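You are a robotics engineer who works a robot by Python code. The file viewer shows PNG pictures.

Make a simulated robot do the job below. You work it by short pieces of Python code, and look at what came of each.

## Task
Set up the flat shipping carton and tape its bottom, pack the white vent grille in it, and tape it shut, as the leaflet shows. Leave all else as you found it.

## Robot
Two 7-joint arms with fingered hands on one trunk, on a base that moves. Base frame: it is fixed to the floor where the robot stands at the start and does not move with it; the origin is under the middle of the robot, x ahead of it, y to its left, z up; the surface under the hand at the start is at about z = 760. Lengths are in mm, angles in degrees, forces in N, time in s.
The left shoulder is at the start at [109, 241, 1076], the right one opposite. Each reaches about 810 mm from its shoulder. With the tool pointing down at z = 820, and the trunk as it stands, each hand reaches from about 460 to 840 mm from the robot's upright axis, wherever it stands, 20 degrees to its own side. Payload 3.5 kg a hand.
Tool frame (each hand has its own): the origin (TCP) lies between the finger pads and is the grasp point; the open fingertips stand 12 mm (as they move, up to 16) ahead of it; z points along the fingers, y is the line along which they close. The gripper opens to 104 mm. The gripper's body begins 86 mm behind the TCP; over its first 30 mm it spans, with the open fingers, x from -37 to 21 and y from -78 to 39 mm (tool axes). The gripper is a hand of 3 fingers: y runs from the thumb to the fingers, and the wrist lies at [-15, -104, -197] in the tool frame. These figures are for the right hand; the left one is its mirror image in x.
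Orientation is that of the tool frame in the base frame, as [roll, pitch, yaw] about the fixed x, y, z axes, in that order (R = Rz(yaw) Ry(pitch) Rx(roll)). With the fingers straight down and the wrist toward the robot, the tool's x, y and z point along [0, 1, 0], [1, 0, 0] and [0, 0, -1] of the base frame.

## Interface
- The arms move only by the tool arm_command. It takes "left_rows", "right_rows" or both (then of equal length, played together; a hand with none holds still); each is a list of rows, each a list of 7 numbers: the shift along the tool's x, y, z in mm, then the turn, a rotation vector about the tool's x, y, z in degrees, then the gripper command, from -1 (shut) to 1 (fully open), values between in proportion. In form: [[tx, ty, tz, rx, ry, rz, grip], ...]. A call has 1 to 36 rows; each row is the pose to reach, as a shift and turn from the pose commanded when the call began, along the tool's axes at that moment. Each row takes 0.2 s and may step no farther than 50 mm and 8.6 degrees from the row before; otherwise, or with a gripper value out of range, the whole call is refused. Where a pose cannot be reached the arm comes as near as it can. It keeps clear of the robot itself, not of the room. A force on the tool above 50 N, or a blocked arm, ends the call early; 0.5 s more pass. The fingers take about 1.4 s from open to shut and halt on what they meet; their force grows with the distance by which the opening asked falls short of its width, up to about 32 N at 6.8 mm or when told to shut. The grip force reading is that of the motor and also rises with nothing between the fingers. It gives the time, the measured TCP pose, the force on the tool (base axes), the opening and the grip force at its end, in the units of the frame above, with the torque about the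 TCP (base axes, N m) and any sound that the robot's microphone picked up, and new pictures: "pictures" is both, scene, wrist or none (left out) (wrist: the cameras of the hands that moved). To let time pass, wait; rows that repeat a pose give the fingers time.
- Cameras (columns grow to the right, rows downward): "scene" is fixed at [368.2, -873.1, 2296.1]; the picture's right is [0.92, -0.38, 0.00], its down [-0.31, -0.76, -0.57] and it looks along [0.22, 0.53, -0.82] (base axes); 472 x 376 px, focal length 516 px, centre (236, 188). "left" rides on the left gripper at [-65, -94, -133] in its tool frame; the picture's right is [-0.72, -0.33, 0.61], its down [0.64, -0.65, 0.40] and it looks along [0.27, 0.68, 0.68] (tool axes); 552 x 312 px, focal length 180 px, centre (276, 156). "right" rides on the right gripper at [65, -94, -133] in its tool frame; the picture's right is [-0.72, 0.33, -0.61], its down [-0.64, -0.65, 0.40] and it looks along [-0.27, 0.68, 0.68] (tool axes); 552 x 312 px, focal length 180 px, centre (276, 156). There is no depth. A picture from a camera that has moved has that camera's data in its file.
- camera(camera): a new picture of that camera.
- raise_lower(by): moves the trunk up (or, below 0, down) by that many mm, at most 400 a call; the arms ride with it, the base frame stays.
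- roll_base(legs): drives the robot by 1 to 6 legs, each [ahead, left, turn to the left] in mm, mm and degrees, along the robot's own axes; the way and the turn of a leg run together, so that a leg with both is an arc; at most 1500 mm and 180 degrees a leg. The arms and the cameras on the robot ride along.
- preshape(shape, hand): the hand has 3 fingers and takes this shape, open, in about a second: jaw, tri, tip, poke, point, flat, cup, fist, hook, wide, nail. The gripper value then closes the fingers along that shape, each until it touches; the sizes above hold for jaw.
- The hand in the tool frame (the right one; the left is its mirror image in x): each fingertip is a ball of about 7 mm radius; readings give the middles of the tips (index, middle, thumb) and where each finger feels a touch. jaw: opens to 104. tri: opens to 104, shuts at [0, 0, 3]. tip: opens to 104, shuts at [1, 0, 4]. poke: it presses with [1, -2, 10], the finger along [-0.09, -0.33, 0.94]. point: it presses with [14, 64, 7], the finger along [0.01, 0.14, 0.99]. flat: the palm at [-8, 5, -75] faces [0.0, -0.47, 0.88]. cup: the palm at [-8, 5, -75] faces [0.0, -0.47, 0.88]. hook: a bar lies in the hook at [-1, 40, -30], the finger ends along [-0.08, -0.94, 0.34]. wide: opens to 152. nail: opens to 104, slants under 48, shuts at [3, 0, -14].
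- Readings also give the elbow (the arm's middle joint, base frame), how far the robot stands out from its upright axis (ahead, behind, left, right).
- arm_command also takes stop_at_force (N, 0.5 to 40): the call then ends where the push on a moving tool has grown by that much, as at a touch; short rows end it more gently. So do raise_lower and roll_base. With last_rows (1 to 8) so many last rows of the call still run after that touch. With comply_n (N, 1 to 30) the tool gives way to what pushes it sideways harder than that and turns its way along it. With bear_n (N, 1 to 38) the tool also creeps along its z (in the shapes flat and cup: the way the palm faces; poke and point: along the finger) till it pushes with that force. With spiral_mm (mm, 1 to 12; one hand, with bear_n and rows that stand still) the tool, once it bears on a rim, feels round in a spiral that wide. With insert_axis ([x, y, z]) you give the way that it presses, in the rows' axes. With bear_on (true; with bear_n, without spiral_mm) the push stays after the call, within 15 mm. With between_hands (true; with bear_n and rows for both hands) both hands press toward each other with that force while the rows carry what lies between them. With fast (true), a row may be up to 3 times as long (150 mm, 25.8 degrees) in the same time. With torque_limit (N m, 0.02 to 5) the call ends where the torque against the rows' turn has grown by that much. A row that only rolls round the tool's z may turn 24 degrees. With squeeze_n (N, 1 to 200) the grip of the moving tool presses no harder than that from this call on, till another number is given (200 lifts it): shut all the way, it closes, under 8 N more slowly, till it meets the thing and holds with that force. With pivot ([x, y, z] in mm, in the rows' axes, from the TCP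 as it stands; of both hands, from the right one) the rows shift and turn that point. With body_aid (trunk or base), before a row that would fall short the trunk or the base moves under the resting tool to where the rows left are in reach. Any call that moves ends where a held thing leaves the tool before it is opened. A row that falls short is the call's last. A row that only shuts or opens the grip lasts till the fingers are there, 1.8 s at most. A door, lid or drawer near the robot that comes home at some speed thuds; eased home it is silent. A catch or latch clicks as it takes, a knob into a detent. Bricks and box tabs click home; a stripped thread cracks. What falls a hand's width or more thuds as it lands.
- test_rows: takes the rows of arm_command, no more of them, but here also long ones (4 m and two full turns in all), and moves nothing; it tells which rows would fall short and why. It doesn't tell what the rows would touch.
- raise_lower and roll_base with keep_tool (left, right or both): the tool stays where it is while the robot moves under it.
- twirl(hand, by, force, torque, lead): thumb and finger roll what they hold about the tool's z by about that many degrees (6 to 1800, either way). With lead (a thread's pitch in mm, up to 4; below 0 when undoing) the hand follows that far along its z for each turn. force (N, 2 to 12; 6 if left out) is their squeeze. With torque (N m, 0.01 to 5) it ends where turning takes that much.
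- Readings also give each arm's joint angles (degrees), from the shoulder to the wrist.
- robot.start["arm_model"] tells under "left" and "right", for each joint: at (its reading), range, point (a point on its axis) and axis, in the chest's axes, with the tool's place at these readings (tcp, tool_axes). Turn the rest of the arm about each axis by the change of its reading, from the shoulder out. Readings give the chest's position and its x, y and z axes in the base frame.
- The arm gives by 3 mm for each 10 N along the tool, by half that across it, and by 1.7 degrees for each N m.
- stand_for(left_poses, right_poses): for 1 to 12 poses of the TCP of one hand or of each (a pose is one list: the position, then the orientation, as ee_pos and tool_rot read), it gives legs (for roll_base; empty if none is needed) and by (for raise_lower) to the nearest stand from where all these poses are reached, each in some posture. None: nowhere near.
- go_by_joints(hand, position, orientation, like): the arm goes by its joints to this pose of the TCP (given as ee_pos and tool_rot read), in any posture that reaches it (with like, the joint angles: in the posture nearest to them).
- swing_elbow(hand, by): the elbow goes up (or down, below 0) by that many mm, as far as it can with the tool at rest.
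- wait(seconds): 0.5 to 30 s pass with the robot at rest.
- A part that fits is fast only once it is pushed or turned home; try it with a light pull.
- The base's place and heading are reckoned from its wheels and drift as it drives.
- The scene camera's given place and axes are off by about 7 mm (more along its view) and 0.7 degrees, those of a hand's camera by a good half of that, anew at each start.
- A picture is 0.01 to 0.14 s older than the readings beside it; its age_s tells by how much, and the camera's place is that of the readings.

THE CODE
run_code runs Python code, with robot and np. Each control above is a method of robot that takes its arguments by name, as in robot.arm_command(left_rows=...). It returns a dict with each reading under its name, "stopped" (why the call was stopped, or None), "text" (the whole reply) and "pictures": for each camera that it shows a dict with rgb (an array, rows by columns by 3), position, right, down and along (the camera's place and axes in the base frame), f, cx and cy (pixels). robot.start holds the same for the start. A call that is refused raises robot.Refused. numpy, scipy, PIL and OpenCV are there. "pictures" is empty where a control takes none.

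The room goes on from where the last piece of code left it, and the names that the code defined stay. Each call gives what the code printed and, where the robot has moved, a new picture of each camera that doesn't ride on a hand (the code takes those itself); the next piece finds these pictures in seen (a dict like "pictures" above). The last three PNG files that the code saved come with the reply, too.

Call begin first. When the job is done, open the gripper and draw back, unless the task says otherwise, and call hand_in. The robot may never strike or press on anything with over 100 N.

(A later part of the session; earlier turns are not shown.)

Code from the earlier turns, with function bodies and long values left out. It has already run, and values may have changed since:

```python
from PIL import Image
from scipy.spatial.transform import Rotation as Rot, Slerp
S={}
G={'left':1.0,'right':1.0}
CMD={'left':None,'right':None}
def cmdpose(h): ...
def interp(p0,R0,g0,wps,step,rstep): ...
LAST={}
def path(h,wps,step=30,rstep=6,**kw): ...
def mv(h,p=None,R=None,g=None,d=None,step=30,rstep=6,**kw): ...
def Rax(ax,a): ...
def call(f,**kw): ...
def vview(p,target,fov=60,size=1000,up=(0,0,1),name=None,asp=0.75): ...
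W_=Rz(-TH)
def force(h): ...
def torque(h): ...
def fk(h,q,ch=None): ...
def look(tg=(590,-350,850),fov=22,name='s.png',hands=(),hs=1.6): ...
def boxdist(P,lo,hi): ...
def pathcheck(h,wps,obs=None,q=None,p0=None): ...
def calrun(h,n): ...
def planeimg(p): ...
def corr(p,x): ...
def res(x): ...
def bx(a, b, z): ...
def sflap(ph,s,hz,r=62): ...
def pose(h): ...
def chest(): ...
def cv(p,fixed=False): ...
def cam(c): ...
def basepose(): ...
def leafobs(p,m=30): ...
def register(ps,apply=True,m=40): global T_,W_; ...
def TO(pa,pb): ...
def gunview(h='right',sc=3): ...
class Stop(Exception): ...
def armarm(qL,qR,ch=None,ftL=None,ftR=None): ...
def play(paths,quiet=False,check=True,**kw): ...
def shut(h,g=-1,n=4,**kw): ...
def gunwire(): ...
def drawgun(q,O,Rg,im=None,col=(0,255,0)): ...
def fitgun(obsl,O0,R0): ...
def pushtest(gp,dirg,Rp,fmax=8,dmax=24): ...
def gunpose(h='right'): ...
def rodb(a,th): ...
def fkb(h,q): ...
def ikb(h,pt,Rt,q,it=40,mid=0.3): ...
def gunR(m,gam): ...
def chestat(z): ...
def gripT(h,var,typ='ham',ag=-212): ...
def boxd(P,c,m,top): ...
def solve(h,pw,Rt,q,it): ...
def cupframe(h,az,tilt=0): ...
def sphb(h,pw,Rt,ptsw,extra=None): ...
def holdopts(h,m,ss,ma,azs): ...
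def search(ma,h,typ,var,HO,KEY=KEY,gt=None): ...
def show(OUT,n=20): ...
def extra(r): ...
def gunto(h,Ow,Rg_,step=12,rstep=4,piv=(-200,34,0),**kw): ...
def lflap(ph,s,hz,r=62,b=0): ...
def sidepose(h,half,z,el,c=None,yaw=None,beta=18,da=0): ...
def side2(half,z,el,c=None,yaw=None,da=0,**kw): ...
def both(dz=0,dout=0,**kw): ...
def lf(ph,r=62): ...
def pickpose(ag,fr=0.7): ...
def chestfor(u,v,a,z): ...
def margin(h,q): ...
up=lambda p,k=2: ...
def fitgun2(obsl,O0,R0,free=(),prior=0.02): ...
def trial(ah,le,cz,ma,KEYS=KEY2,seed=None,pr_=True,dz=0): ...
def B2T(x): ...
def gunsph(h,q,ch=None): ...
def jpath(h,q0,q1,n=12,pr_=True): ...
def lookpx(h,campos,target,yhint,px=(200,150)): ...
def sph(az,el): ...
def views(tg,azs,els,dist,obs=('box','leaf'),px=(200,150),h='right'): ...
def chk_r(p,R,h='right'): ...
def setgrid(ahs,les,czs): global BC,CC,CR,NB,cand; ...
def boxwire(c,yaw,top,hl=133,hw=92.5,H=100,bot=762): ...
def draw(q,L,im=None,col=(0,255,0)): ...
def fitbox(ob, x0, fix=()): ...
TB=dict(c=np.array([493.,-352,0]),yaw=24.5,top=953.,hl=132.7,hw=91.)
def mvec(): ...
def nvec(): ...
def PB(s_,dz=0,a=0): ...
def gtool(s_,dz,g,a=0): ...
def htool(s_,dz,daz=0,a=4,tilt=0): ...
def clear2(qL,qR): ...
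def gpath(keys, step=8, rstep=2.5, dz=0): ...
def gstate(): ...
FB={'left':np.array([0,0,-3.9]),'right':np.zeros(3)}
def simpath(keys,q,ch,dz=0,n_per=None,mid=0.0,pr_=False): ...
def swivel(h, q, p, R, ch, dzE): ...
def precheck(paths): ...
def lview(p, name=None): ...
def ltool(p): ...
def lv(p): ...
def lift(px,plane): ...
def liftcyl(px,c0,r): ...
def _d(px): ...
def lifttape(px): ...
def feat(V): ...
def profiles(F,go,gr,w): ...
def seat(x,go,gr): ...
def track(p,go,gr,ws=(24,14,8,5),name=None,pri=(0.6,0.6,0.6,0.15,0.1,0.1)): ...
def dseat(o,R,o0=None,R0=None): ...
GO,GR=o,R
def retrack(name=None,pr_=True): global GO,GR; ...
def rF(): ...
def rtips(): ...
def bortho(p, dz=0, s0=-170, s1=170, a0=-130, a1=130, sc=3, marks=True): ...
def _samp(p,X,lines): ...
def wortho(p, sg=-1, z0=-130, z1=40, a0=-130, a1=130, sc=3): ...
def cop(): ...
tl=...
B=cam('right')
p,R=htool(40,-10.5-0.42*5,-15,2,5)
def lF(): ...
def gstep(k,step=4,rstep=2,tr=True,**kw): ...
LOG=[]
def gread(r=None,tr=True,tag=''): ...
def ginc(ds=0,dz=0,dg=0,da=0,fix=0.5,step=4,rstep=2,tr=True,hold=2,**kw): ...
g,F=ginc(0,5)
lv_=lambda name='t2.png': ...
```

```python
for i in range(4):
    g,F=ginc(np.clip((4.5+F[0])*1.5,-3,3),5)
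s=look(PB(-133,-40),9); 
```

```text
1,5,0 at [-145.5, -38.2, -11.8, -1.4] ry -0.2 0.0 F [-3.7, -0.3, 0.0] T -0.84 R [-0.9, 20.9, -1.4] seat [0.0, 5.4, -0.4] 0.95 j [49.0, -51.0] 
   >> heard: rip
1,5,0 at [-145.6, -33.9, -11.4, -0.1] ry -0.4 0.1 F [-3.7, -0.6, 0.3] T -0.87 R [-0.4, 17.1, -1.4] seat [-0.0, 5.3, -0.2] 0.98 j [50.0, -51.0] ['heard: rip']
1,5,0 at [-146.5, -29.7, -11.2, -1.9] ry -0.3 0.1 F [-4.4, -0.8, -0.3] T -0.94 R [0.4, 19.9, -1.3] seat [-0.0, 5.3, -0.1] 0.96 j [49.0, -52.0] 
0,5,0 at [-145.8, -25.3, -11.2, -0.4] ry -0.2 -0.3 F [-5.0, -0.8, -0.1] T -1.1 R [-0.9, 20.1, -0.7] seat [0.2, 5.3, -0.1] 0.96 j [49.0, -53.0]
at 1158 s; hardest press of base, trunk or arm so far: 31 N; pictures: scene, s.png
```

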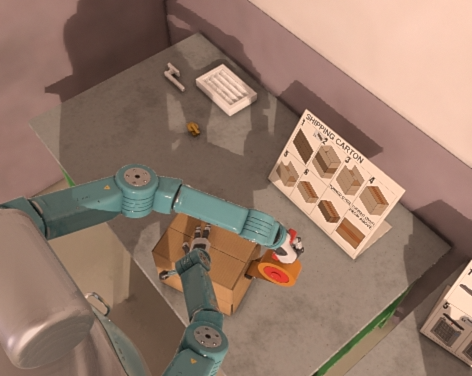

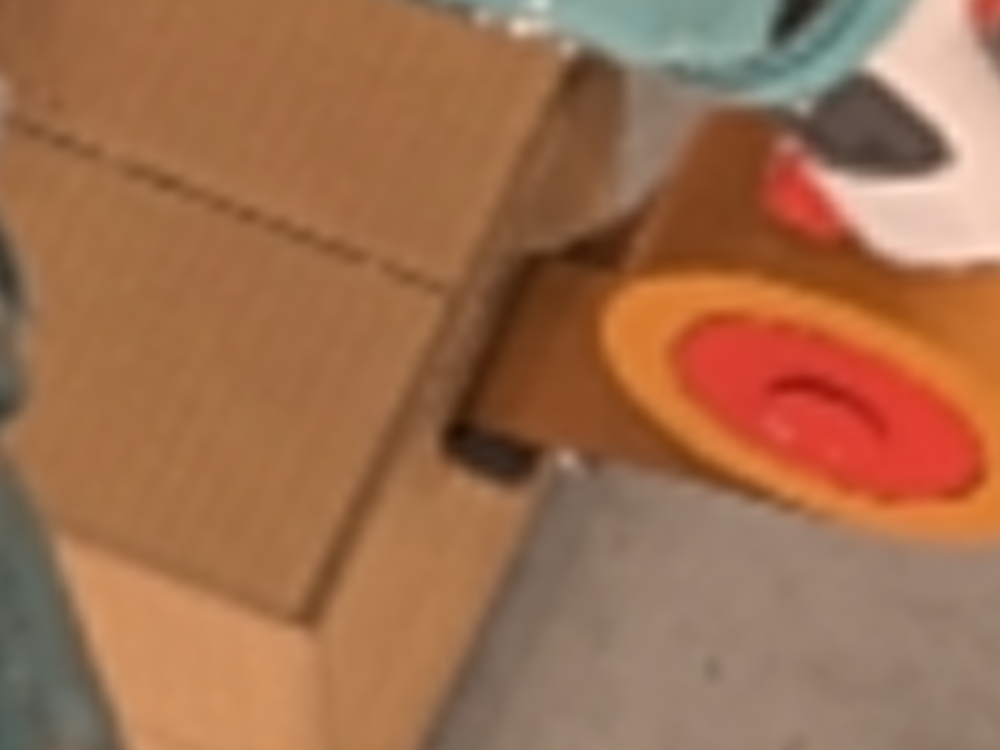

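```python
for i in range(14):
    if g[1]<-6: g,F=ginc(np.clip((4.5+F[0])*1.5,-3,3),5,0.5)
    else:
        th=np.arctan2(max(g[1]+3,0),max(-(g[0]+131),0.1)); N=-F[0]*np.cos(th)+F[1]*np.sin(th)
        g,F=ginc(1.5+np.clip((4.5-N)*1.0,-2,2)*np.cos(th),3*np.cos(th)-np.clip((5-N)*0.3,-1,1)*np.sin(th),0.5)
    if g[0]>-126: break
s=look(PB(-133,-20),12); lv_();
```

```text
-1,5,0 at [-145.5, -19.4, -10.9, -0.4] ry -0.0 -0.0 F [-4.6, -0.3, -0.3] T -0.95 R [0.0, 19.1, -2.1] seat [0.2, 5.3, -0.2] 0.98 j [49.0, -53.0] 
   >> heard: rip
-0,5,0 at [-146.5, -14.9, -10.5, -0.0] ry 0.3 -0.1 F [-4.3, -0.5, 0.3] T -0.96 R [0.4, 20.1, -1.8] seat [0.4, 5.3, -0.1] 0.95 j [48.0, -54.0] ['heard: rip']
0,5,0 at [-145.0, -10.3, -10.1, 1.4] ry -0.0 0.2 F [-4.2, -0.4, 0.4] T -0.96 R [-0.5, 19.4, -0.4] seat [-0.0, 5.3, -0.2] 0.98 j [49.0, -54.0] 
1,5,0 at [-144.1, -4.3, -9.7, -0.7] ry 0.2 0.5 F [-4.7, -0.6, 0.4] T -1.06 R [0.2, 19.5, -0.7] seat [-0.0, 5.3, -0.2] 0.96 j [48.0, -55.0] 
1,3,0 at [-145.5, -0.8, -8.8, 0.5] ry 0.1 0.1 F [-5.0, -0.3, 0.2] T -1.05 R [0.2, 19.7, -1.0] seat [-0.2, 5.3, -0.2] 0.99 j [49.0, -54.0] 
1,3,0 at [-141.8, 2.8, -8.9, 0.1] ry 0.0 0.1 F [-5.5, 1.6, -0.6] T -0.97 R [0.7, 20.3, -0.2] seat [-0.4, 5.2, -0.6] 0.98 j [49.0, -55.0] 
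   >> heard: rip
1,3,0 at [-140.6, 8.8, -9.3, -1.1] ry -0.1 0.3 F [-5.0, 3.8, 0.1] T -0.62 R [0.5, 19.7, -0.3] seat [-0.1, 5.2, -1.0] 0.95 j [49.0, -55.0] ['heard: rip']
0,2,0 at [-134.5, 11.8, -9.6, -0.3] ry -0.4 -0.1 F [-3.8, 3.1, -0.2] T -0.41 R [-0.3, 20.4, -0.2] seat [-0.2, 5.2, -1.2] 0.98 j [50.0, -56.0] 
2,0,0 at [-133.0, 11.4, -8.9, 1.3] ry 0.1 -0.2 F [-3.9, 3.5, -0.3] T -0.48 R [0.5, 19.7, -0.5] seat [-0.1, 5.2, -1.1] 0.99 j [48.0, -55.0] 
2,0,0 at [-133.3, 10.8, -8.0, 0.6] ry 0.0 -0.1 F [-4.4, 4.2, 0.1] T -0.59 R [0.5, 19.7, -1.6] seat [0.1, 5.2, -1.1] 0.94 j [48.0, -55.0] 
1,0,0 at [-132.1, 12.4, -7.5, -0.6] ry 0.1 -0.1 F [-4.3, 4.1, 0.7] T -0.57 R [0.7, 20.4, -1.1] seat [0.0, 5.3, -1.1] 0.96 j [48.0, -55.0] 
2,0,0 at [-131.1, 13.3, -7.2, -0.4] ry -0.2 -0.1 F [-4.9, 6.3, -0.1] T -0.45 R [0.1, 17.6, -1.3] seat [-0.0, 5.3, -1.1] 0.95 j [48.0, -55.0] 
1,0,0 at [-116.2, 14.1, -9.1, 0.8] ry -0.1 -0.4 F [-0.7, 4.8, -0.3] T 0.28 R [0.7, 19.5, -1.1] seat [-0.0, 5.3, -1.8] 0.96 j [48.0, -56.0]
at 1173 s; hardest press of base, trunk or arm so far: 31 N; pictures: scene, s.png, t2.png
```

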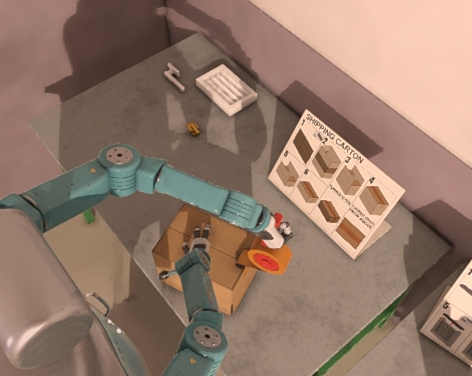

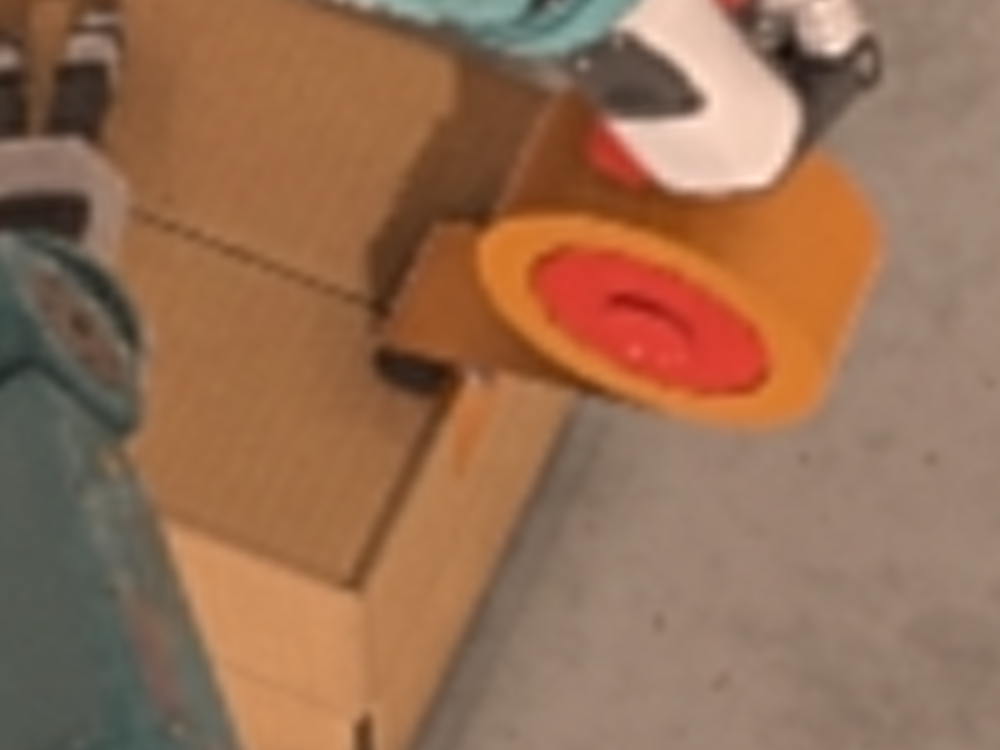

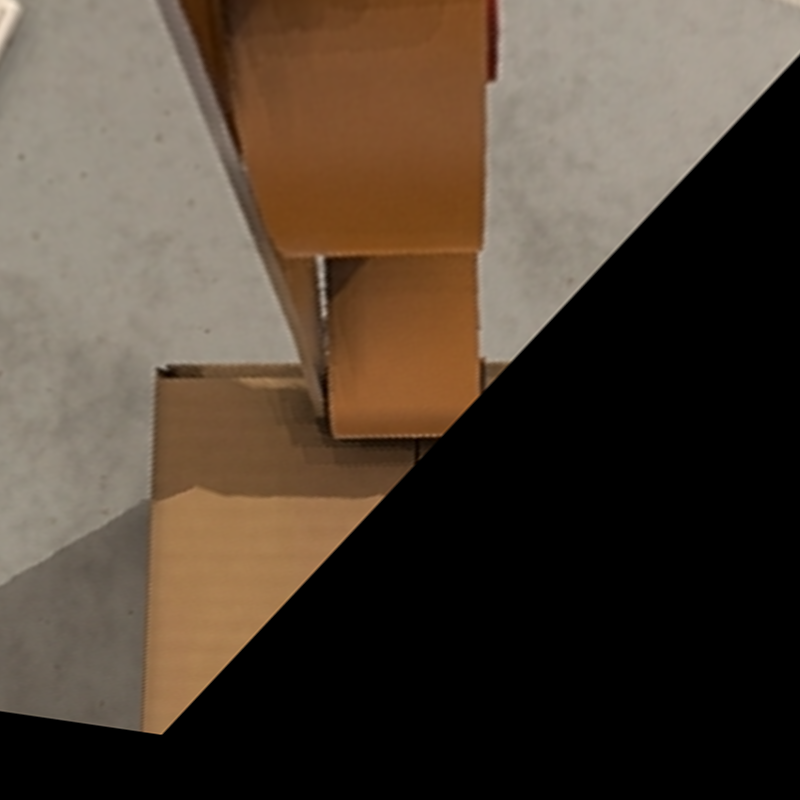

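```python
def roll_top(s_to,gam_of,Fn=10,st_=8):
    global g,F
    for i in range(40):
        if g[0]>s_to-2: break
        ds=min(st_,s_to-g[0]); dg=np.clip(gam_of(g[0]+ds)-g[2],-3,3)
        kz=0.35+3.0*np.sin(np.radians(max(g[2],0)))**2
        g,F=ginc(ds,np.clip((F[1]-Fn)*kz*0.6,-2.5,2.5),dg,step=5,rstep=1.5)
        if abs(F[0])>7 or F[1]>20 or abs(g[3])>8: print('HALT'); break
gam=lambda s_: np.interp(s_,[-125,-80,-40,0,50,90,133],[-6,0,5,10,18,26,35])
roll_top(-78,gam,10,6)
s=look(PB(-100,0),14); B=cam('right'); Image.fromarray(bortho(B)).save('t1.png')
```

```text
6,-1,3 at [-108.0, 15.0, -6.7, 1.0] ry 0.0 -0.4 F [-1.0, 7.2, 0.2] T 0.39 R [-0.1, 18.2, -1.0] seat [0.2, 5.4, -2.4] 0.96 j [46.0, -54.0] 
   >> heard: rip
6,-1,3 at [-103.9, 14.8, -3.5, 0.4] ry -0.1 0.3 F [-1.0, 7.1, 0.9] T 0.33 R [0.1, 19.2, -0.9] seat [0.1, 5.3, -2.3] 0.95 j [44.0, -53.0] ['heard: rip']
6,-1,1 at [-98.3, 14.4, -2.5, -0.5] ry -0.3 -0.4 F [-1.2, 9.0, 0.0] T 0.36 R [-0.1, 19.0, 0.3] seat [0.2, 5.3, -2.4] 0.94 j [44.0, -52.0] 
6,-0,1 at [-91.9, 14.0, -1.8, -0.9] ry -0.0 0.2 F [-1.3, 9.7, -0.1] T 0.38 R [-0.5, 20.4, -0.5] seat [-0.0, 5.3, -2.3] 0.95 j [43.0, -52.0] 
6,-0,1 at [-83.9, 14.6, -1.2, -1.2] ry -0.1 0.1 F [-1.1, 8.8, -0.2] T 0.39 R [-0.2, 17.4, -3.1] seat [0.1, 5.1, -2.9] 0.9 j [42.0, -50.0] 
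   >> heard: rip
6,-0,1 at [-78.6, 14.7, 0.9, -1.0] ry -0.3 -0.2 F [-0.8, 9.5, -0.2] T 0.32 R [0.0, 17.4, 0.1] seat [0.1, 5.2, -2.3] 0.96 j [43.0, -48.0] ['heard: rip']
at 1181 s; hardest press of base, trunk or arm so far: 31 N; pictures: scene, s.png, t1.png
```

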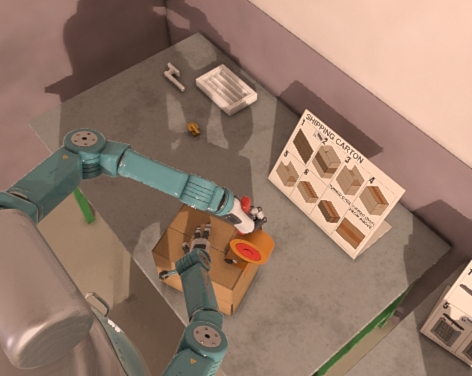

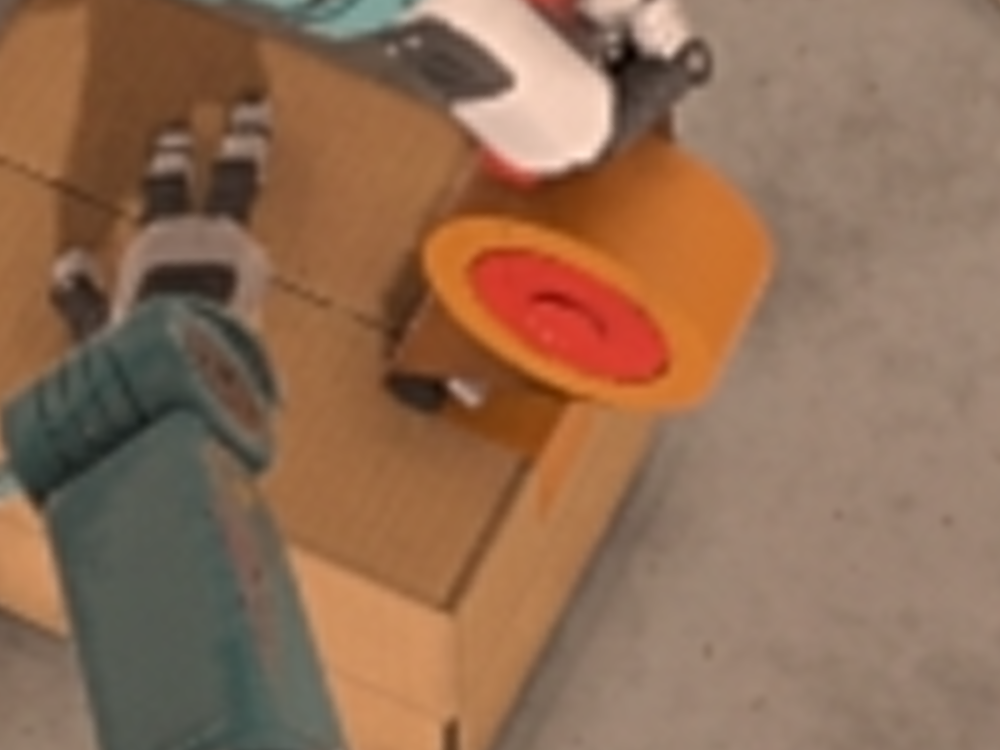

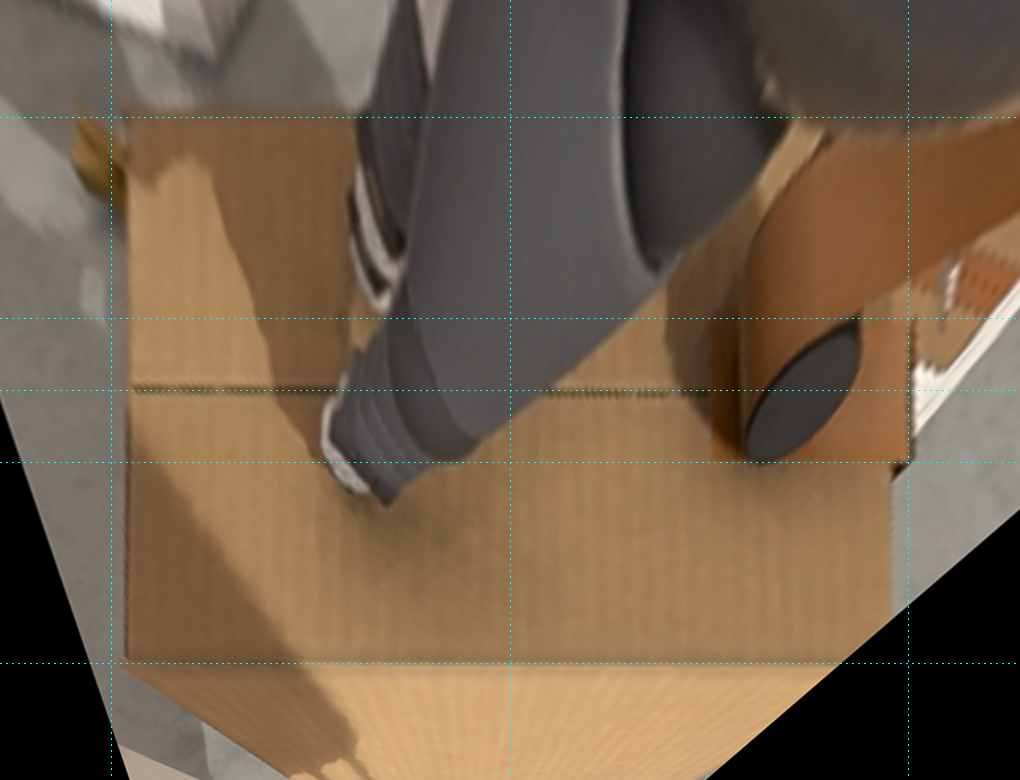

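```python
for dz in (-6,0,8,25):
    mv('right',*htool(40,dz,-15,2,5),step=4,quiet=True); gread()
path('right',[htool(35,45,-15,-60,3),htool(10,50,-15,-150,0)],step=20,quiet=True); g,F=gread()
s=look(PB(0,0),20); B=cam('right'); vview(B,PB(0,-10),75,1000,name='t1.png');
```

```text
at [-78.2, 14.9, 0.9, -2.6] ry -0.8 0.0 F [-0.4, 9.6, -0.8] T 0.34 R [2.0, 8.6, 1.0] seat [0.0, 5.1, -2.3] 0.95 j [43.0, -48.0] 
 at [-77.7, 14.8, 0.7, -2.2] ry -0.8 -0.2 F [-1.2, 8.3, -0.7] T 0.37 R [2.0, 2.1, 1.3] seat [0.0, 5.1, -2.3] 0.94 j [43.0, -48.0] 
 at [-77.7, 14.8, 0.6, -2.1] ry -0.8 -0.4 F [-1.0, 10.3, 0.0] T 0.39 R [-0.4, 0.0, 0.1] seat [0.2, 5.1, -2.4] 0.91 j [43.0, -48.0] 
 at [-77.6, 14.9, 0.6, -2.2] ry -0.8 -0.5 F [-0.9, 10.5, 0.1] T 0.4 R [-0.3, 0.6, -0.3] seat [0.3, 5.0, -2.5] 0.94 j [43.0, -48.0] 
 at [-77.7, 14.8, 0.7, -2.6] ry -0.9 -0.2 F [-1.4, 10.4, 0.3] T 0.42 R [0.5, 0.4, -0.3] seat [0.1, 5.1, -2.5] 0.89 j [43.0, -48.0]
at 1188 s; hardest press of base, trunk or arm so far: 31 N; pictures: scene, s.png, t1.png
```

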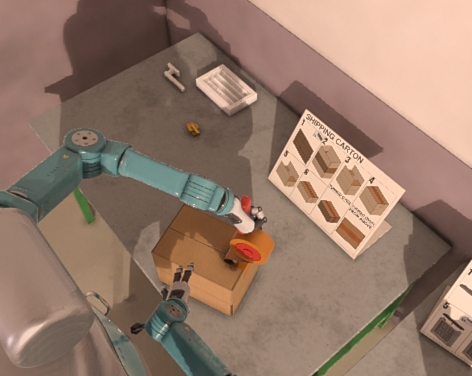

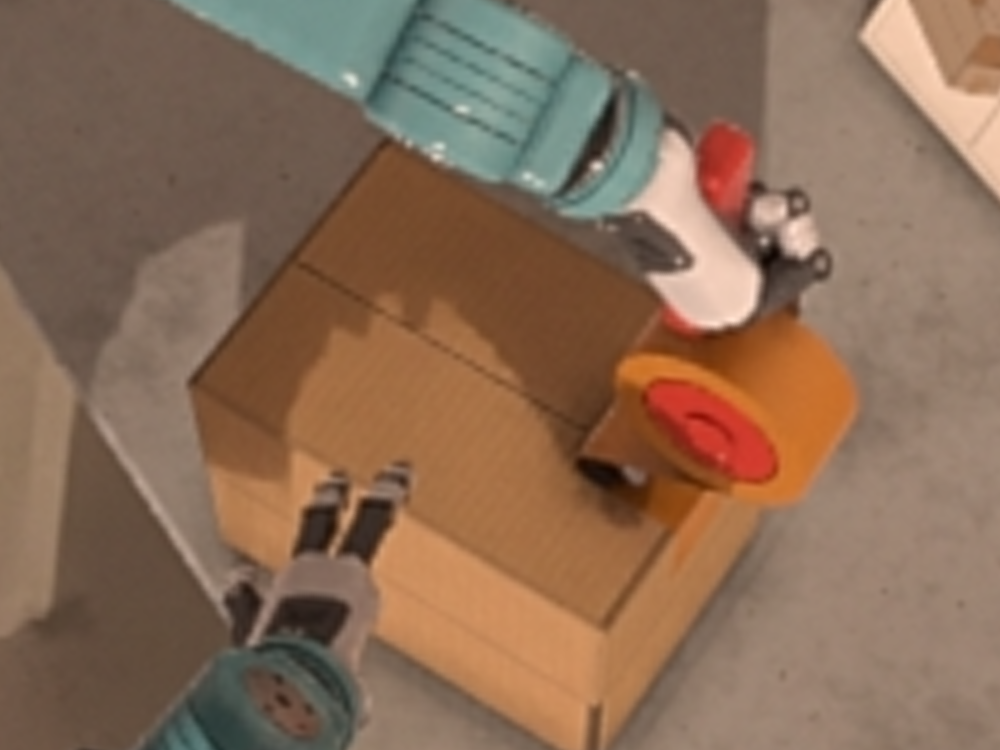

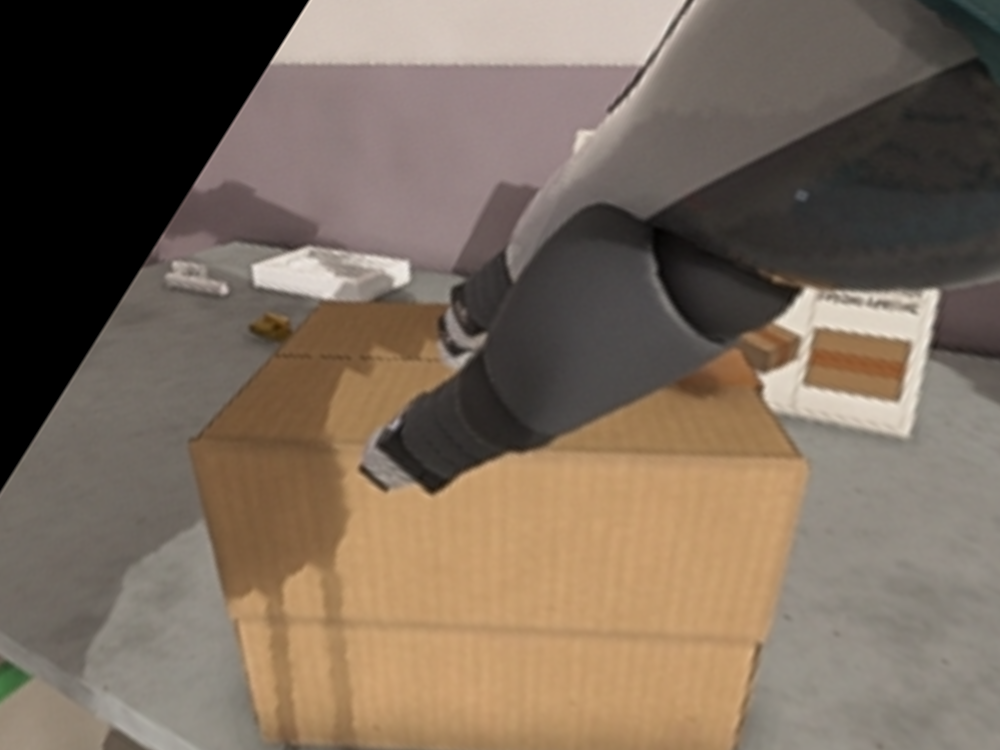

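```python
mv('right',*htool(-110,50,-15,-150,0),step=20,quiet=True)
roll_top(30,gam,8.5,8)
s=look(PB(0,0),20)
```

```text
8,0,1 at [-69.5, 14.0, 0.8, 1.4] ry -0.2 -0.2 F [-0.4, 9.3, -0.6] T 0.47 R [-0.1, 0.5, -0.2] seat [0.3, 5.2, -3.0] 0.88 j [42.0, -48.0] 
8,0,1 at [-60.2, 15.8, 2.1, 2.2] ry 0.4 0.3 F [-0.6, 8.5, -0.3] T 0.4 R [0.2, 0.8, 0.1] seat [-0.0, 5.3, -2.8] 0.88 j [40.0, -47.0] 
   >> heard: rip
8,0,1 at [-55.8, 15.9, 4.6, -0.1] ry 0.1 0.5 F [-0.9, 8.7, -0.3] T 0.22 R [-0.0, -0.3, 0.2] seat [-0.2, 5.4, -2.1] 0.88 j [40.0, -44.0] ['heard: rip']
8,0,-1 at [-49.0, 15.6, 4.3, 0.6] ry 0.2 0.0 F [-1.3, 9.5, -0.5] T 0.27 R [-0.9, 0.5, 0.3] seat [-0.2, 5.6, -2.0] 0.88 j [41.0, -44.0] 
8,0,1 at [-38.5, 16.0, 4.1, 0.3] ry 0.1 0.2 F [-0.7, 8.0, -0.5] T 0.24 R [0.4, 1.0, 0.6] seat [-0.2, 5.4, -2.6] 0.88 j [41.0, -43.0] 
   >> heard: rip
8,-0,2 at [-33.4, 15.2, 7.0, 1.1] ry 0.1 0.0 F [-0.8, 8.6, -0.1] T 0.15 R [0.1, 0.5, 0.1] seat [-0.1, 5.4, -2.0] 0.88 j [40.0, -40.0] ['heard: rip']
8,0,-0 at [-22.9, 16.1, 6.5, 0.4] ry -0.1 0.4 F [-0.9, 8.3, -0.2] T 0.13 R [0.3, 0.2, -0.5] seat [-0.3, 5.4, -2.4] 0.84 j [41.0, -40.0] 
8,-0,2 at [-14.9, 14.4, 8.0, -0.6] ry -0.1 -0.4 F [-1.0, 9.2, 0.6] T 0.22 R [0.1, -0.1, 0.2] seat [-0.0, 5.4, -2.5] 0.84 j [41.0, -36.0] 
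   >> heard: rip
8,0,1 at [-9.5, 15.0, 9.4, 0.8] ry 0.1 -0.3 F [-0.8, 8.5, 0.1] T 0.13 R [-0.1, -0.6, 0.8] seat [-0.1, 5.4, -2.0] 0.88 j [41.0, -34.0] ['heard: rip']
8,0,0 at [0.1, 14.7, 9.2, 0.4] ry -0.0 -1.0 F [-0.7, 7.6, -0.7] T 0.1 R [0.1, 0.4, -0.4] seat [0.6, 5.1, -2.8] 0.89 j [41.0, -33.0] 
   >> heard: rip
8,-0,2 at [7.0, 14.2, 12.1, -0.2] ry 0.1 0.9 F [-0.6, 8.0, -0.0] T 0.09 R [-0.7, -0.6, 0.4] seat [-0.2, 5.3, -2.0] 0.89 j [39.0, -30.0] ['heard: rip']
8,-0,0 at [12.6, 15.5, 12.7, -0.2] ry 0.0 0.4 F [-0.7, 8.2, 0.1] T 0.05 R [-0.7, 0.4, -0.1] seat [-0.2, 5.3, -2.0] 0.93 j [40.0, -27.0] 
8,-0,1 at [22.7, 14.8, 12.7, 0.5] ry -0.1 -0.4 F [-0.9, 8.1, -0.3] T 0.01 R [0.5, 0.2, -1.1] seat [0.0, 5.2, -2.6] 0.86 j [42.0, -24.0] 
   >> heard: rip
7,-0,2 at [29.6, 13.9, 15.1, -0.4] ry -0.1 0.0 F [-0.4, 7.3, -0.1] T 0.07 R [-0.5, -0.7, -0.2] seat [-0.2, 5.4, -2.1] 0.9 j [42.0, -20.0] ['heard: rip']
at 1203 s; hardest press of base, trunk or arm so far: 31 N; pictures: scene, s.png
```

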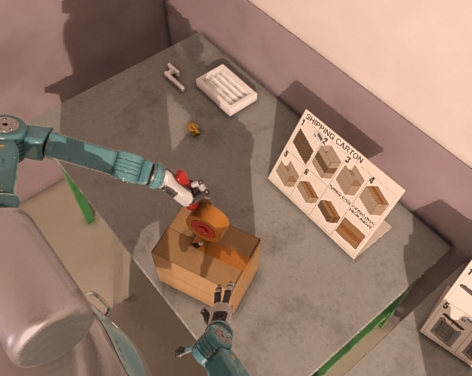

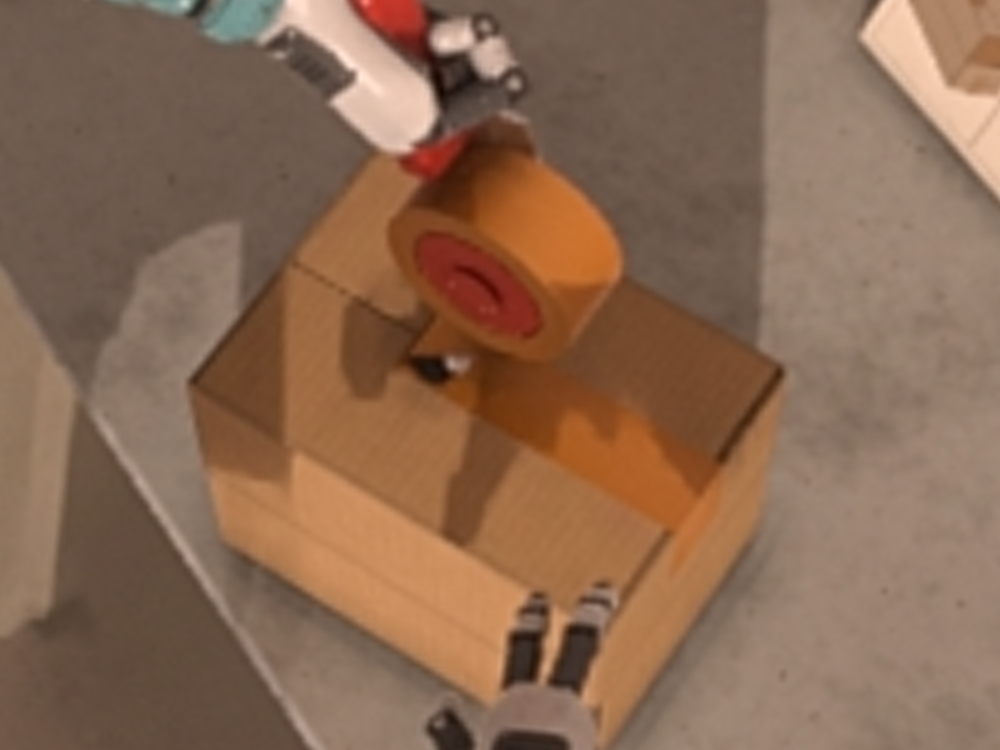

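```python
path('right',[htool(-90,45,-15,-60,3),htool(-88,30,-15,0,5),htool(-88,5,-15,0,5)],step=20,quiet=True)
for dz in (-2,-6,-9,-12):
    mv('right',*htool(-88,dz,-15,0,5),step=3,quiet=True,stop_at_force=15); print(dz,rF())
    if rF()[1]>15: break
print(cop()); g,F=gread()
q0=np.array(S['left_joint angles'],float); ch=chest(); print(q0,S['left_elbow'])
for de in (0,40,80):
    q=swivel('left',q0,*pose('left'),ch,de)
    for gs in ((18,26,35),(24,32,38),(30,36,42)):
        keys=[(30,14,15),(45,14,gs[0]),(90,14,gs[1]),(130,14,gs[2]),(145,-5,55),(145,-60,60),(160,-60,28)]
        mm,em,o=simpath(keys,q,ch); o=np.array(o)
        print(de,round(fk('left',q,ch)[2][3][2]),gs,round(mm),round(em),'j5',np.round(o[:,4]),'j6',np.round(o[:,5]))
```

```text
-2 [-0.4  3.4 -1.4]
-6 [-2.   8.1 -2.8]
-9 [-2.6 10.9 -0.9]
-12 [-2.9 15.3 -0.2]
(array([-92.,  -7.]), array([-2.8, 16.8, -1.7]))
 at [31.7, 13.8, 14.8, 0.4] ry 0.3 -0.1 F [-0.7, 7.6, -0.1] T 0.08 R [-2.8, 16.8, -1.7] seat [-0.2, 5.4, -2.1] 0.94 j [42.0, -20.0] 
[ 59.5  70.5 -79.8 116.4  41.8 -20.3 -65.8] [184.5, 6.7, 1369.9]
0 1371 (18, 26, 35) 11 0 j5 [44. 38. 35. 59. 76. 45.] j6 [-12.  12.  36.  86. 104.  37.]
0 1371 (24, 32, 38) 16 0 j5 [41. 39. 38. 49. 55. 38.] j6 [-1. 23. 42. 80. 99. 34.]
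0 1371 (30, 36, 42) 18 0 j5 [41. 40. 40. 44. 45. 35.] j6 [11. 31. 50. 78. 97. 33.]
40 1411 (18, 26, 35) 19 0 j5 [18. 25. 37. 43. 42. 34.] j6 [-9. 11. 37. 78. 96. 33.]
40 1411 (24, 32, 38) 22 0 j5 [ 4. 29. 40. 26. 14. 22.] j6 [-1. 21. 43. 72. 93. 31.]
40 1411 (30, 36, 42) 23 0 j5 [ 7. 25. 33. 16.  5. 12.] j6 [ 8. 27. 47. 70. 92. 30.]
80 1450 (18, 26, 35) 19 0 j5 [-18.  -4.  15.  11.   0.   6.] j6 [-9. 10. 32. 69. 92. 29.]
80 1450 (24, 32, 38) 19 0 j5 [-39. -20. -17. -12. -18. -24.] j6 [-1. 20. 37. 69. 93. 31.]
80 1450 (30, 36, 42) 19 0 j5 [-35. -26. -22. -17. -22. -31.] j6 [10. 28. 44. 70. 94. 32.]
at 1210 s; hardest press of base, trunk or arm so far: 31 N; pictures: scene
```

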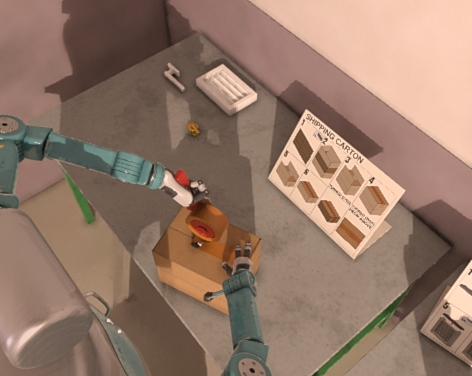

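```python
keep=CMD['left']; call('swing_elbow',hand='left',by=40); CMD['left']=keep; g,F=gread()
gam=lambda s_: np.interp(s_,[30,50,90,130],[15,22,30,37])
roll_top(75,gam,7.5,6)
```

```text
at [29.5, 14.4, 14.8, -0.8] ry 0.0 -0.1 F [-0.9, 9.4, 0.8] T 0.17 R [-3.1, 14.4, -1.7] seat [-0.2, 5.4, -2.2] 0.95 j [24.0, -15.0] 
6,1,2 at [33.7, 13.4, 17.4, 0.1] ry 0.3 0.3 F [-0.7, 5.4, -0.1] T -0.08 R [-1.9, 15.8, -1.4] seat [-0.1, 5.3, -2.0] 0.95 j [19.0, -12.0] 
6,-1,1 at [40.1, 14.0, 18.3, -0.3] ry -0.1 -0.0 F [-1.1, 7.1, -0.0] T -0.13 R [-2.2, 16.0, -0.4] seat [-0.2, 5.4, -2.3] 0.9 j [19.0, -9.0] 
6,-0,2 at [47.1, 14.4, 20.6, -1.7] ry -0.3 -0.3 F [-0.2, 8.5, -0.3] T -0.03 R [-2.9, 15.9, 2.1] seat [0.2, 5.2, -2.5] 0.88 j [14.0, -5.0] 
   >> heard: rip
6,0,2 at [50.9, 13.9, 23.1, 0.7] ry -0.2 0.1 F [-0.9, 5.5, -0.1] T -0.1 R [-3.6, 17.6, -0.7] seat [-0.2, 5.2, -1.8] 0.94 j [10.0, -1.0] ['heard: rip']
6,-1,0 at [56.8, 14.6, 23.7, -0.2] ry 0.2 0.3 F [-0.3, 6.4, 0.4] T -0.13 R [-1.0, 16.2, -2.7] seat [-0.2, 5.4, -1.6] 0.93 j [9.0, 0.0] 
6,-1,1 at [64.6, 12.5, 24.1, -0.6] ry -0.1 0.6 F [-0.7, 8.6, 0.1] T -0.23 R [-1.1, 16.2, -0.5] seat [-0.7, 5.4, -2.3] 0.81 j [10.0, 2.0] 
6,1,2 at [70.3, 14.0, 26.1, 1.8] ry 0.1 0.3 F [-0.6, 7.2, 0.2] T -0.23 R [-1.2, 14.3, -1.7] seat [-0.3, 5.4, -2.1] 0.88 j [17.0, 7.0] 
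   >> heard: rip
5,-0,1 at [72.5, 13.0, 27.8, 1.2] ry 0.2 -0.1 F [-0.7, 5.4, 0.4] T -0.13 R [-0.6, 16.6, -1.6] seat [-0.4, 5.5, -1.6] 0.93 j [20.0, 10.0] ['heard: rip']
3,-1,-1 at [72.8, 13.3, 27.3, 1.7] ry 0.1 -0.2 F [-0.4, 7.4, 0.6] T -0.27 R [-1.0, 14.0, -3.4] seat [-0.2, 5.5, -1.5] 0.91 j [18.0, 9.0] 
2,-0,-0 at [77.0, 13.3, 26.6, -0.2] ry 0.3 -0.3 F [-0.8, 7.9, 0.7] T -0.22 R [-0.0, 15.2, -0.6] seat [-0.1, 5.5, -1.5] 0.9 j [17.0, 9.0]
at 1225 s; hardest press of base, trunk or arm so far: 31 N; pictures: scene
```

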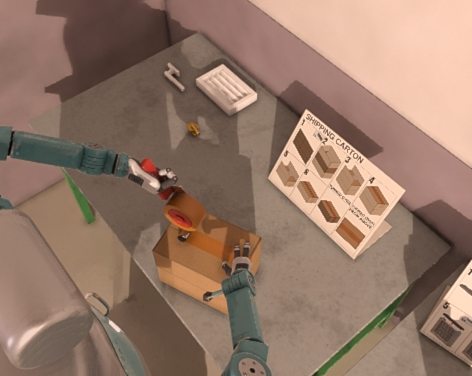

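```python
gam=lambda s_: np.interp(s_,[75,100,125],[27,36,46])
roll_top(124,gam,6.5,6)
s=look(PB(60,0),18); lv_();
```

```text
6,1,3 at [86.7, 12.6, 28.8, -2.2] ry -0.1 -0.1 F [-0.5, 7.1, -0.0] T -0.2 R [1.0, 14.2, -1.0] seat [-0.2, 5.4, -2.5] 0.88 j [30.0, 15.0] 
6,0,3 at [90.4, 13.2, 32.1, 0.2] ry -0.2 0.1 F [-0.4, 6.3, -0.2] T -0.27 R [0.9, 15.1, -1.2] seat [-0.1, 5.3, -2.1] 0.88 j [36.0, 23.0] 
   >> heard: rip
6,-0,3 at [97.1, 13.6, 35.0, 0.2] ry 0.0 0.1 F [0.0, 4.7, -0.2] T -0.13 R [0.2, 14.7, -1.0] seat [-0.1, 5.4, -1.7] 0.91 j [38.0, 29.0] ['heard: rip']
6,-1,2 at [101.4, 12.1, 37.6, -0.3] ry 0.1 0.2 F [-0.3, 6.1, 0.5] T -0.26 R [-0.8, 16.1, -1.5] seat [-0.2, 5.5, -1.6] 0.91 j [40.0, 36.0] 
6,-0,1 at [108.2, 10.5, 38.2, -1.1] ry -0.0 -0.1 F [0.1, 6.2, 0.3] T -0.37 R [0.5, 14.8, -1.4] seat [-0.1, 5.3, -2.5] 0.86 j [40.0, 39.0] 
6,-0,3 at [110.7, 12.6, 42.6, -0.3] ry -0.0 0.2 F [-0.7, 5.7, -0.2] T -0.35 R [-0.3, 16.3, -1.0] seat [-0.2, 5.4, -0.9] 0.9 j [40.0, 46.0] 
   >> heard: rip
6,-1,0 at [116.3, 11.6, 42.7, 1.0] ry -0.3 0.1 F [-0.5, 6.7, -0.1] T -0.49 R [-0.7, 15.0, -0.3] seat [-0.1, 5.4, -1.3] 0.91 j [40.0, 47.0] ['heard: rip']
6,0,2 at [123.4, 11.7, 44.7, 1.1] ry 0.2 0.0 F [-0.7, 5.2, 0.1] T -0.44 R [0.8, 15.6, -1.4] seat [-0.2, 5.4, -1.5] 0.9 j [40.0, 53.0]
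at 1236 s; hardest press of base, trunk or arm so far: 31 N; pictures: scene, s.png, t2.png
```

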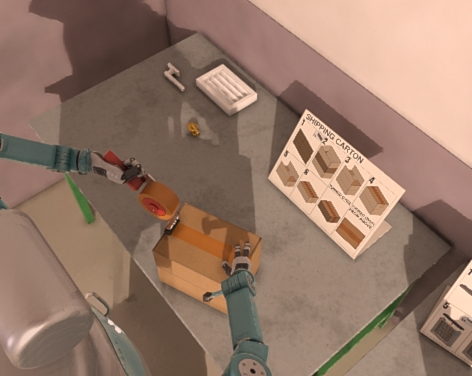

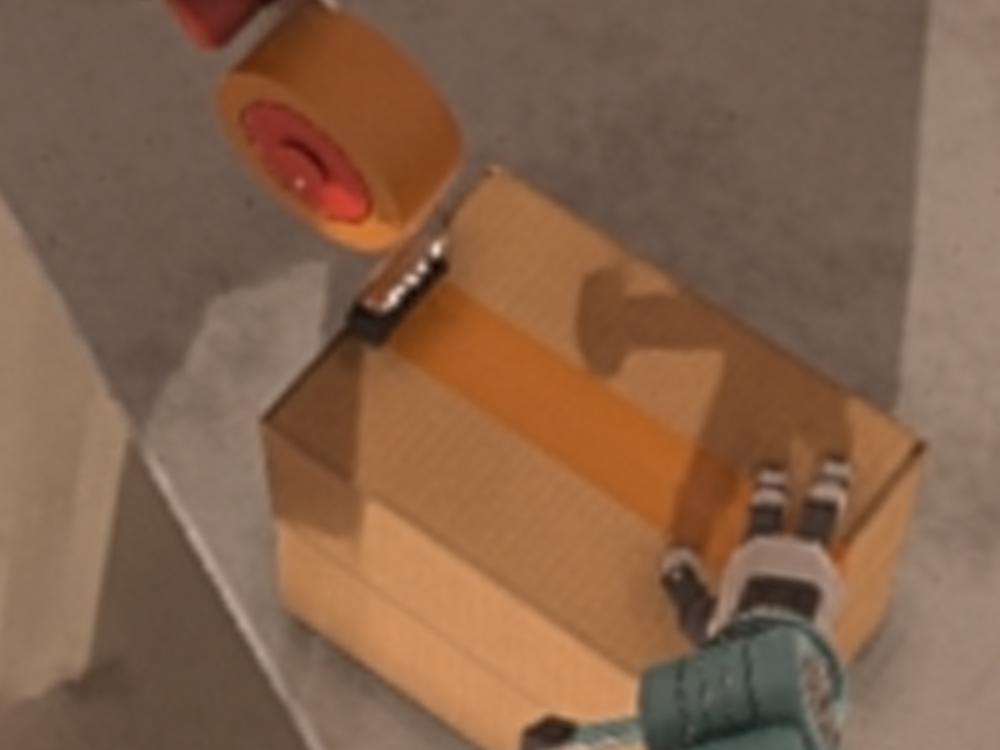

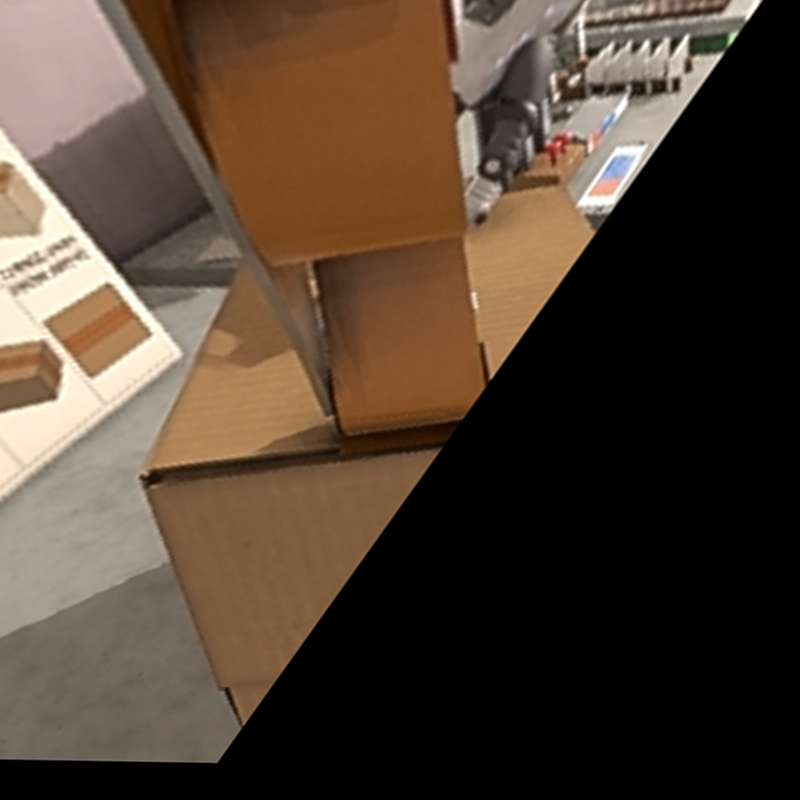

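```python
def Cmat(gm):
    t=np.radians(gm-8.6); e=np.array([np.cos(t),-np.sin(t)]); return 2.8*np.outer(e,e)+0.4*np.eye(2)
def gto(X,Fd,gm,gain=0.8,lim=8,**kw):
    global g,F
    d=(np.array(X)-g[:2])-(Cmat(gm)@np.array(Fd)-Cmat(g[2])@F[:2]); d=d*gain; d*=min(1,lim/max(np.linalg.norm(d),1e-6))
    g,F=ginc(d[0],d[1],np.clip(gm-g[2],-3,3),step=4,rstep=1.5,**kw)
def corner(cc,ph,N,gm,T=0.7,**kw):
    p=np.radians(ph); n=np.array([np.sin(p),np.cos(p)]); t=np.array([np.cos(p),-np.sin(p)])
    gto(np.array(cc)+12.3*n,N*n-T*t,gm,**kw)
for ph,N,gm in((0,4.5,47),(10,4,49),(25,3.5,51),(40,3.5,53),(55,3.5,55),(70,3.5,56),(85,4,56)):
    corner((130,-1),ph,N,gm)
```

```text
5,-0,2 at [127.5, 11.8, 47.1, -1.1] ry 0.0 0.0 F [0.1, 6.1, 0.3] T -0.41 R [-0.7, 16.2, -1.3] seat [-0.2, 5.4, -1.5] 0.93 j [40.0, 58.0] 
2,2,2 at [130.5, 11.7, 48.4, 0.4] ry 0.3 -0.0 F [-0.5, 4.2, 0.4] T -0.27 R [0.4, 16.3, -2.3] seat [0.0, 5.4, -1.8] 0.89 j [41.0, 61.0] 
1,1,3 at [132.7, 11.6, 50.6, -0.4] ry 0.1 -0.0 F [-0.2, 3.5, 0.4] T -0.22 R [-0.2, 15.4, -1.5] seat [-0.1, 5.4, -1.9] 0.94 j [40.0, 65.0] 
1,-0,2 at [136.8, 10.1, 52.2, 1.1] ry 0.1 -0.1 F [0.7, 4.4, 0.3] T -0.15 R [-0.2, 15.5, -0.4] seat [-0.1, 5.3, -2.5] 0.88 j [40.0, 69.0] 
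-2,1,3 at [134.5, 11.7, 54.9, -2.6] ry -0.1 -0.5 F [0.1, 2.5, -0.1] T -0.04 R [0.2, 16.2, -1.5] seat [-0.1, 5.2, -2.7] 0.85 j [40.0, 73.0] 
1,-3,1 at [134.1, 9.3, 56.6, 0.2] ry -0.1 -0.1 F [-0.3, 4.5, -0.1] T -0.27 R [0.1, 14.4, -0.7] seat [-0.2, 5.2, -2.5] 0.86 j [40.0, 76.0] 
-3,3,-1 at [133.1, 9.6, 55.1, 0.3] ry 0.3 -0.3 F [-0.6, 1.9, -0.1] T -0.03 R [-0.5, 14.7, -2.0] seat [0.0, 5.2, -2.9] 0.86 j [40.0, 74.0]
at 1246 s; hardest press of base, trunk or arm so far: 31 N; pictures: scene
```

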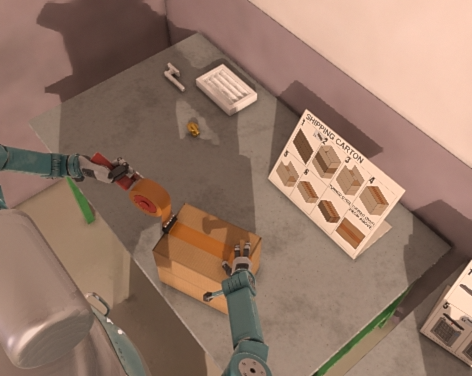

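```python
def follow(N=4.0,st_=3,gm=56,cc=(131,-3)):
    global g,F
    d=g[:2]-np.array(cc); ph=np.clip(np.arctan2(d[0],d[1]),0,np.pi/2) if d[1]>0 else np.pi/2
    n=np.array([np.sin(ph),np.cos(ph)]); t=np.array([np.cos(ph),-np.sin(ph)]); Nn=F[:2]@n
    cn=n@Cmat(g[2])@n; d=t*st_-n*np.clip((N-Nn)*cn*0.6,-3,3)
    g,F=ginc(d[0],d[1],np.clip(gm-g[2],-2,2)*0.6,step=4,rstep=1.5)
for i in range(12):
    follow()
    if g[1]<-10: break
```

```text
3,-2,1 at [132.3, 8.4, 56.2, 0.1] ry -0.0 0.0 F [-0.1, 4.0, 0.1] T -0.29 R [-0.1, 15.1, -1.7] seat [-0.1, 5.2, -2.5] 0.88 j [40.0, 75.0] 
3,-0,-0 at [136.7, 9.7, 56.1, -0.8] ry -0.1 -0.3 F [0.5, 3.8, 0.5] T -0.17 R [0.3, 13.9, -1.3] seat [-0.0, 5.2, -2.5] 0.89 j [40.0, 76.0] 
3,-1,-0 at [141.7, 7.7, 56.4, -0.8] ry -0.3 0.3 F [2.7, 5.0, 0.0] T 0.07 R [-0.6, 15.6, -1.5] seat [-0.0, 5.5, -1.7] 0.94 j [40.0, 75.0] 
2,-2,-0 at [142.4, 6.9, 56.6, 0.5] ry 0.0 0.0 F [2.7, 6.1, -0.3] T -0.07 R [-1.9, 15.0, -0.8] seat [-0.1, 5.4, -1.3] 0.91 j [39.0, 76.0] 
2,-2,-0 at [144.5, 7.8, 56.7, 0.9] ry 0.3 0.3 F [2.5, 5.6, 0.1] T -0.16 R [-0.1, 14.5, -1.7] seat [-0.3, 5.5, -1.3] 0.9 j [39.0, 76.0] 
2,-2,-0 at [142.7, 6.6, 56.9, 1.6] ry 0.0 0.2 F [2.5, 6.7, 0.3] T -0.23 R [-1.0, 14.0, -1.5] seat [-0.1, 5.5, -1.2] 0.88 j [39.0, 77.0] 
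2,-2,-1 at [151.2, -3.7, 54.0, 1.5] ry 0.3 0.0 F [0.7, 1.4, 0.2] T 0.26 R [-0.2, 16.1, -1.3] seat [-0.2, 5.4, -2.3] 0.9 j [38.0, 75.0] 
-3,-3,1 at [150.3, -8.6, 54.6, 0.9] ry 0.3 0.1 F [1.0, -0.1, 0.4] T 0.46 R [-1.1, 15.2, -2.2] seat [-0.3, 5.5, -2.5] 0.89 j [38.0, 76.0] 
-3,-3,1 at [151.1, -15.4, 54.5, 0.1] ry 0.1 -0.3 F [2.4, -0.0, 0.1] T 0.71 R [-0.8, 14.9, -1.4] seat [-0.1, 5.6, -3.2] 0.89 j [37.0, 78.0]
at 1257 s; hardest press of base, trunk or arm so far: 31 N; pictures: scene
```

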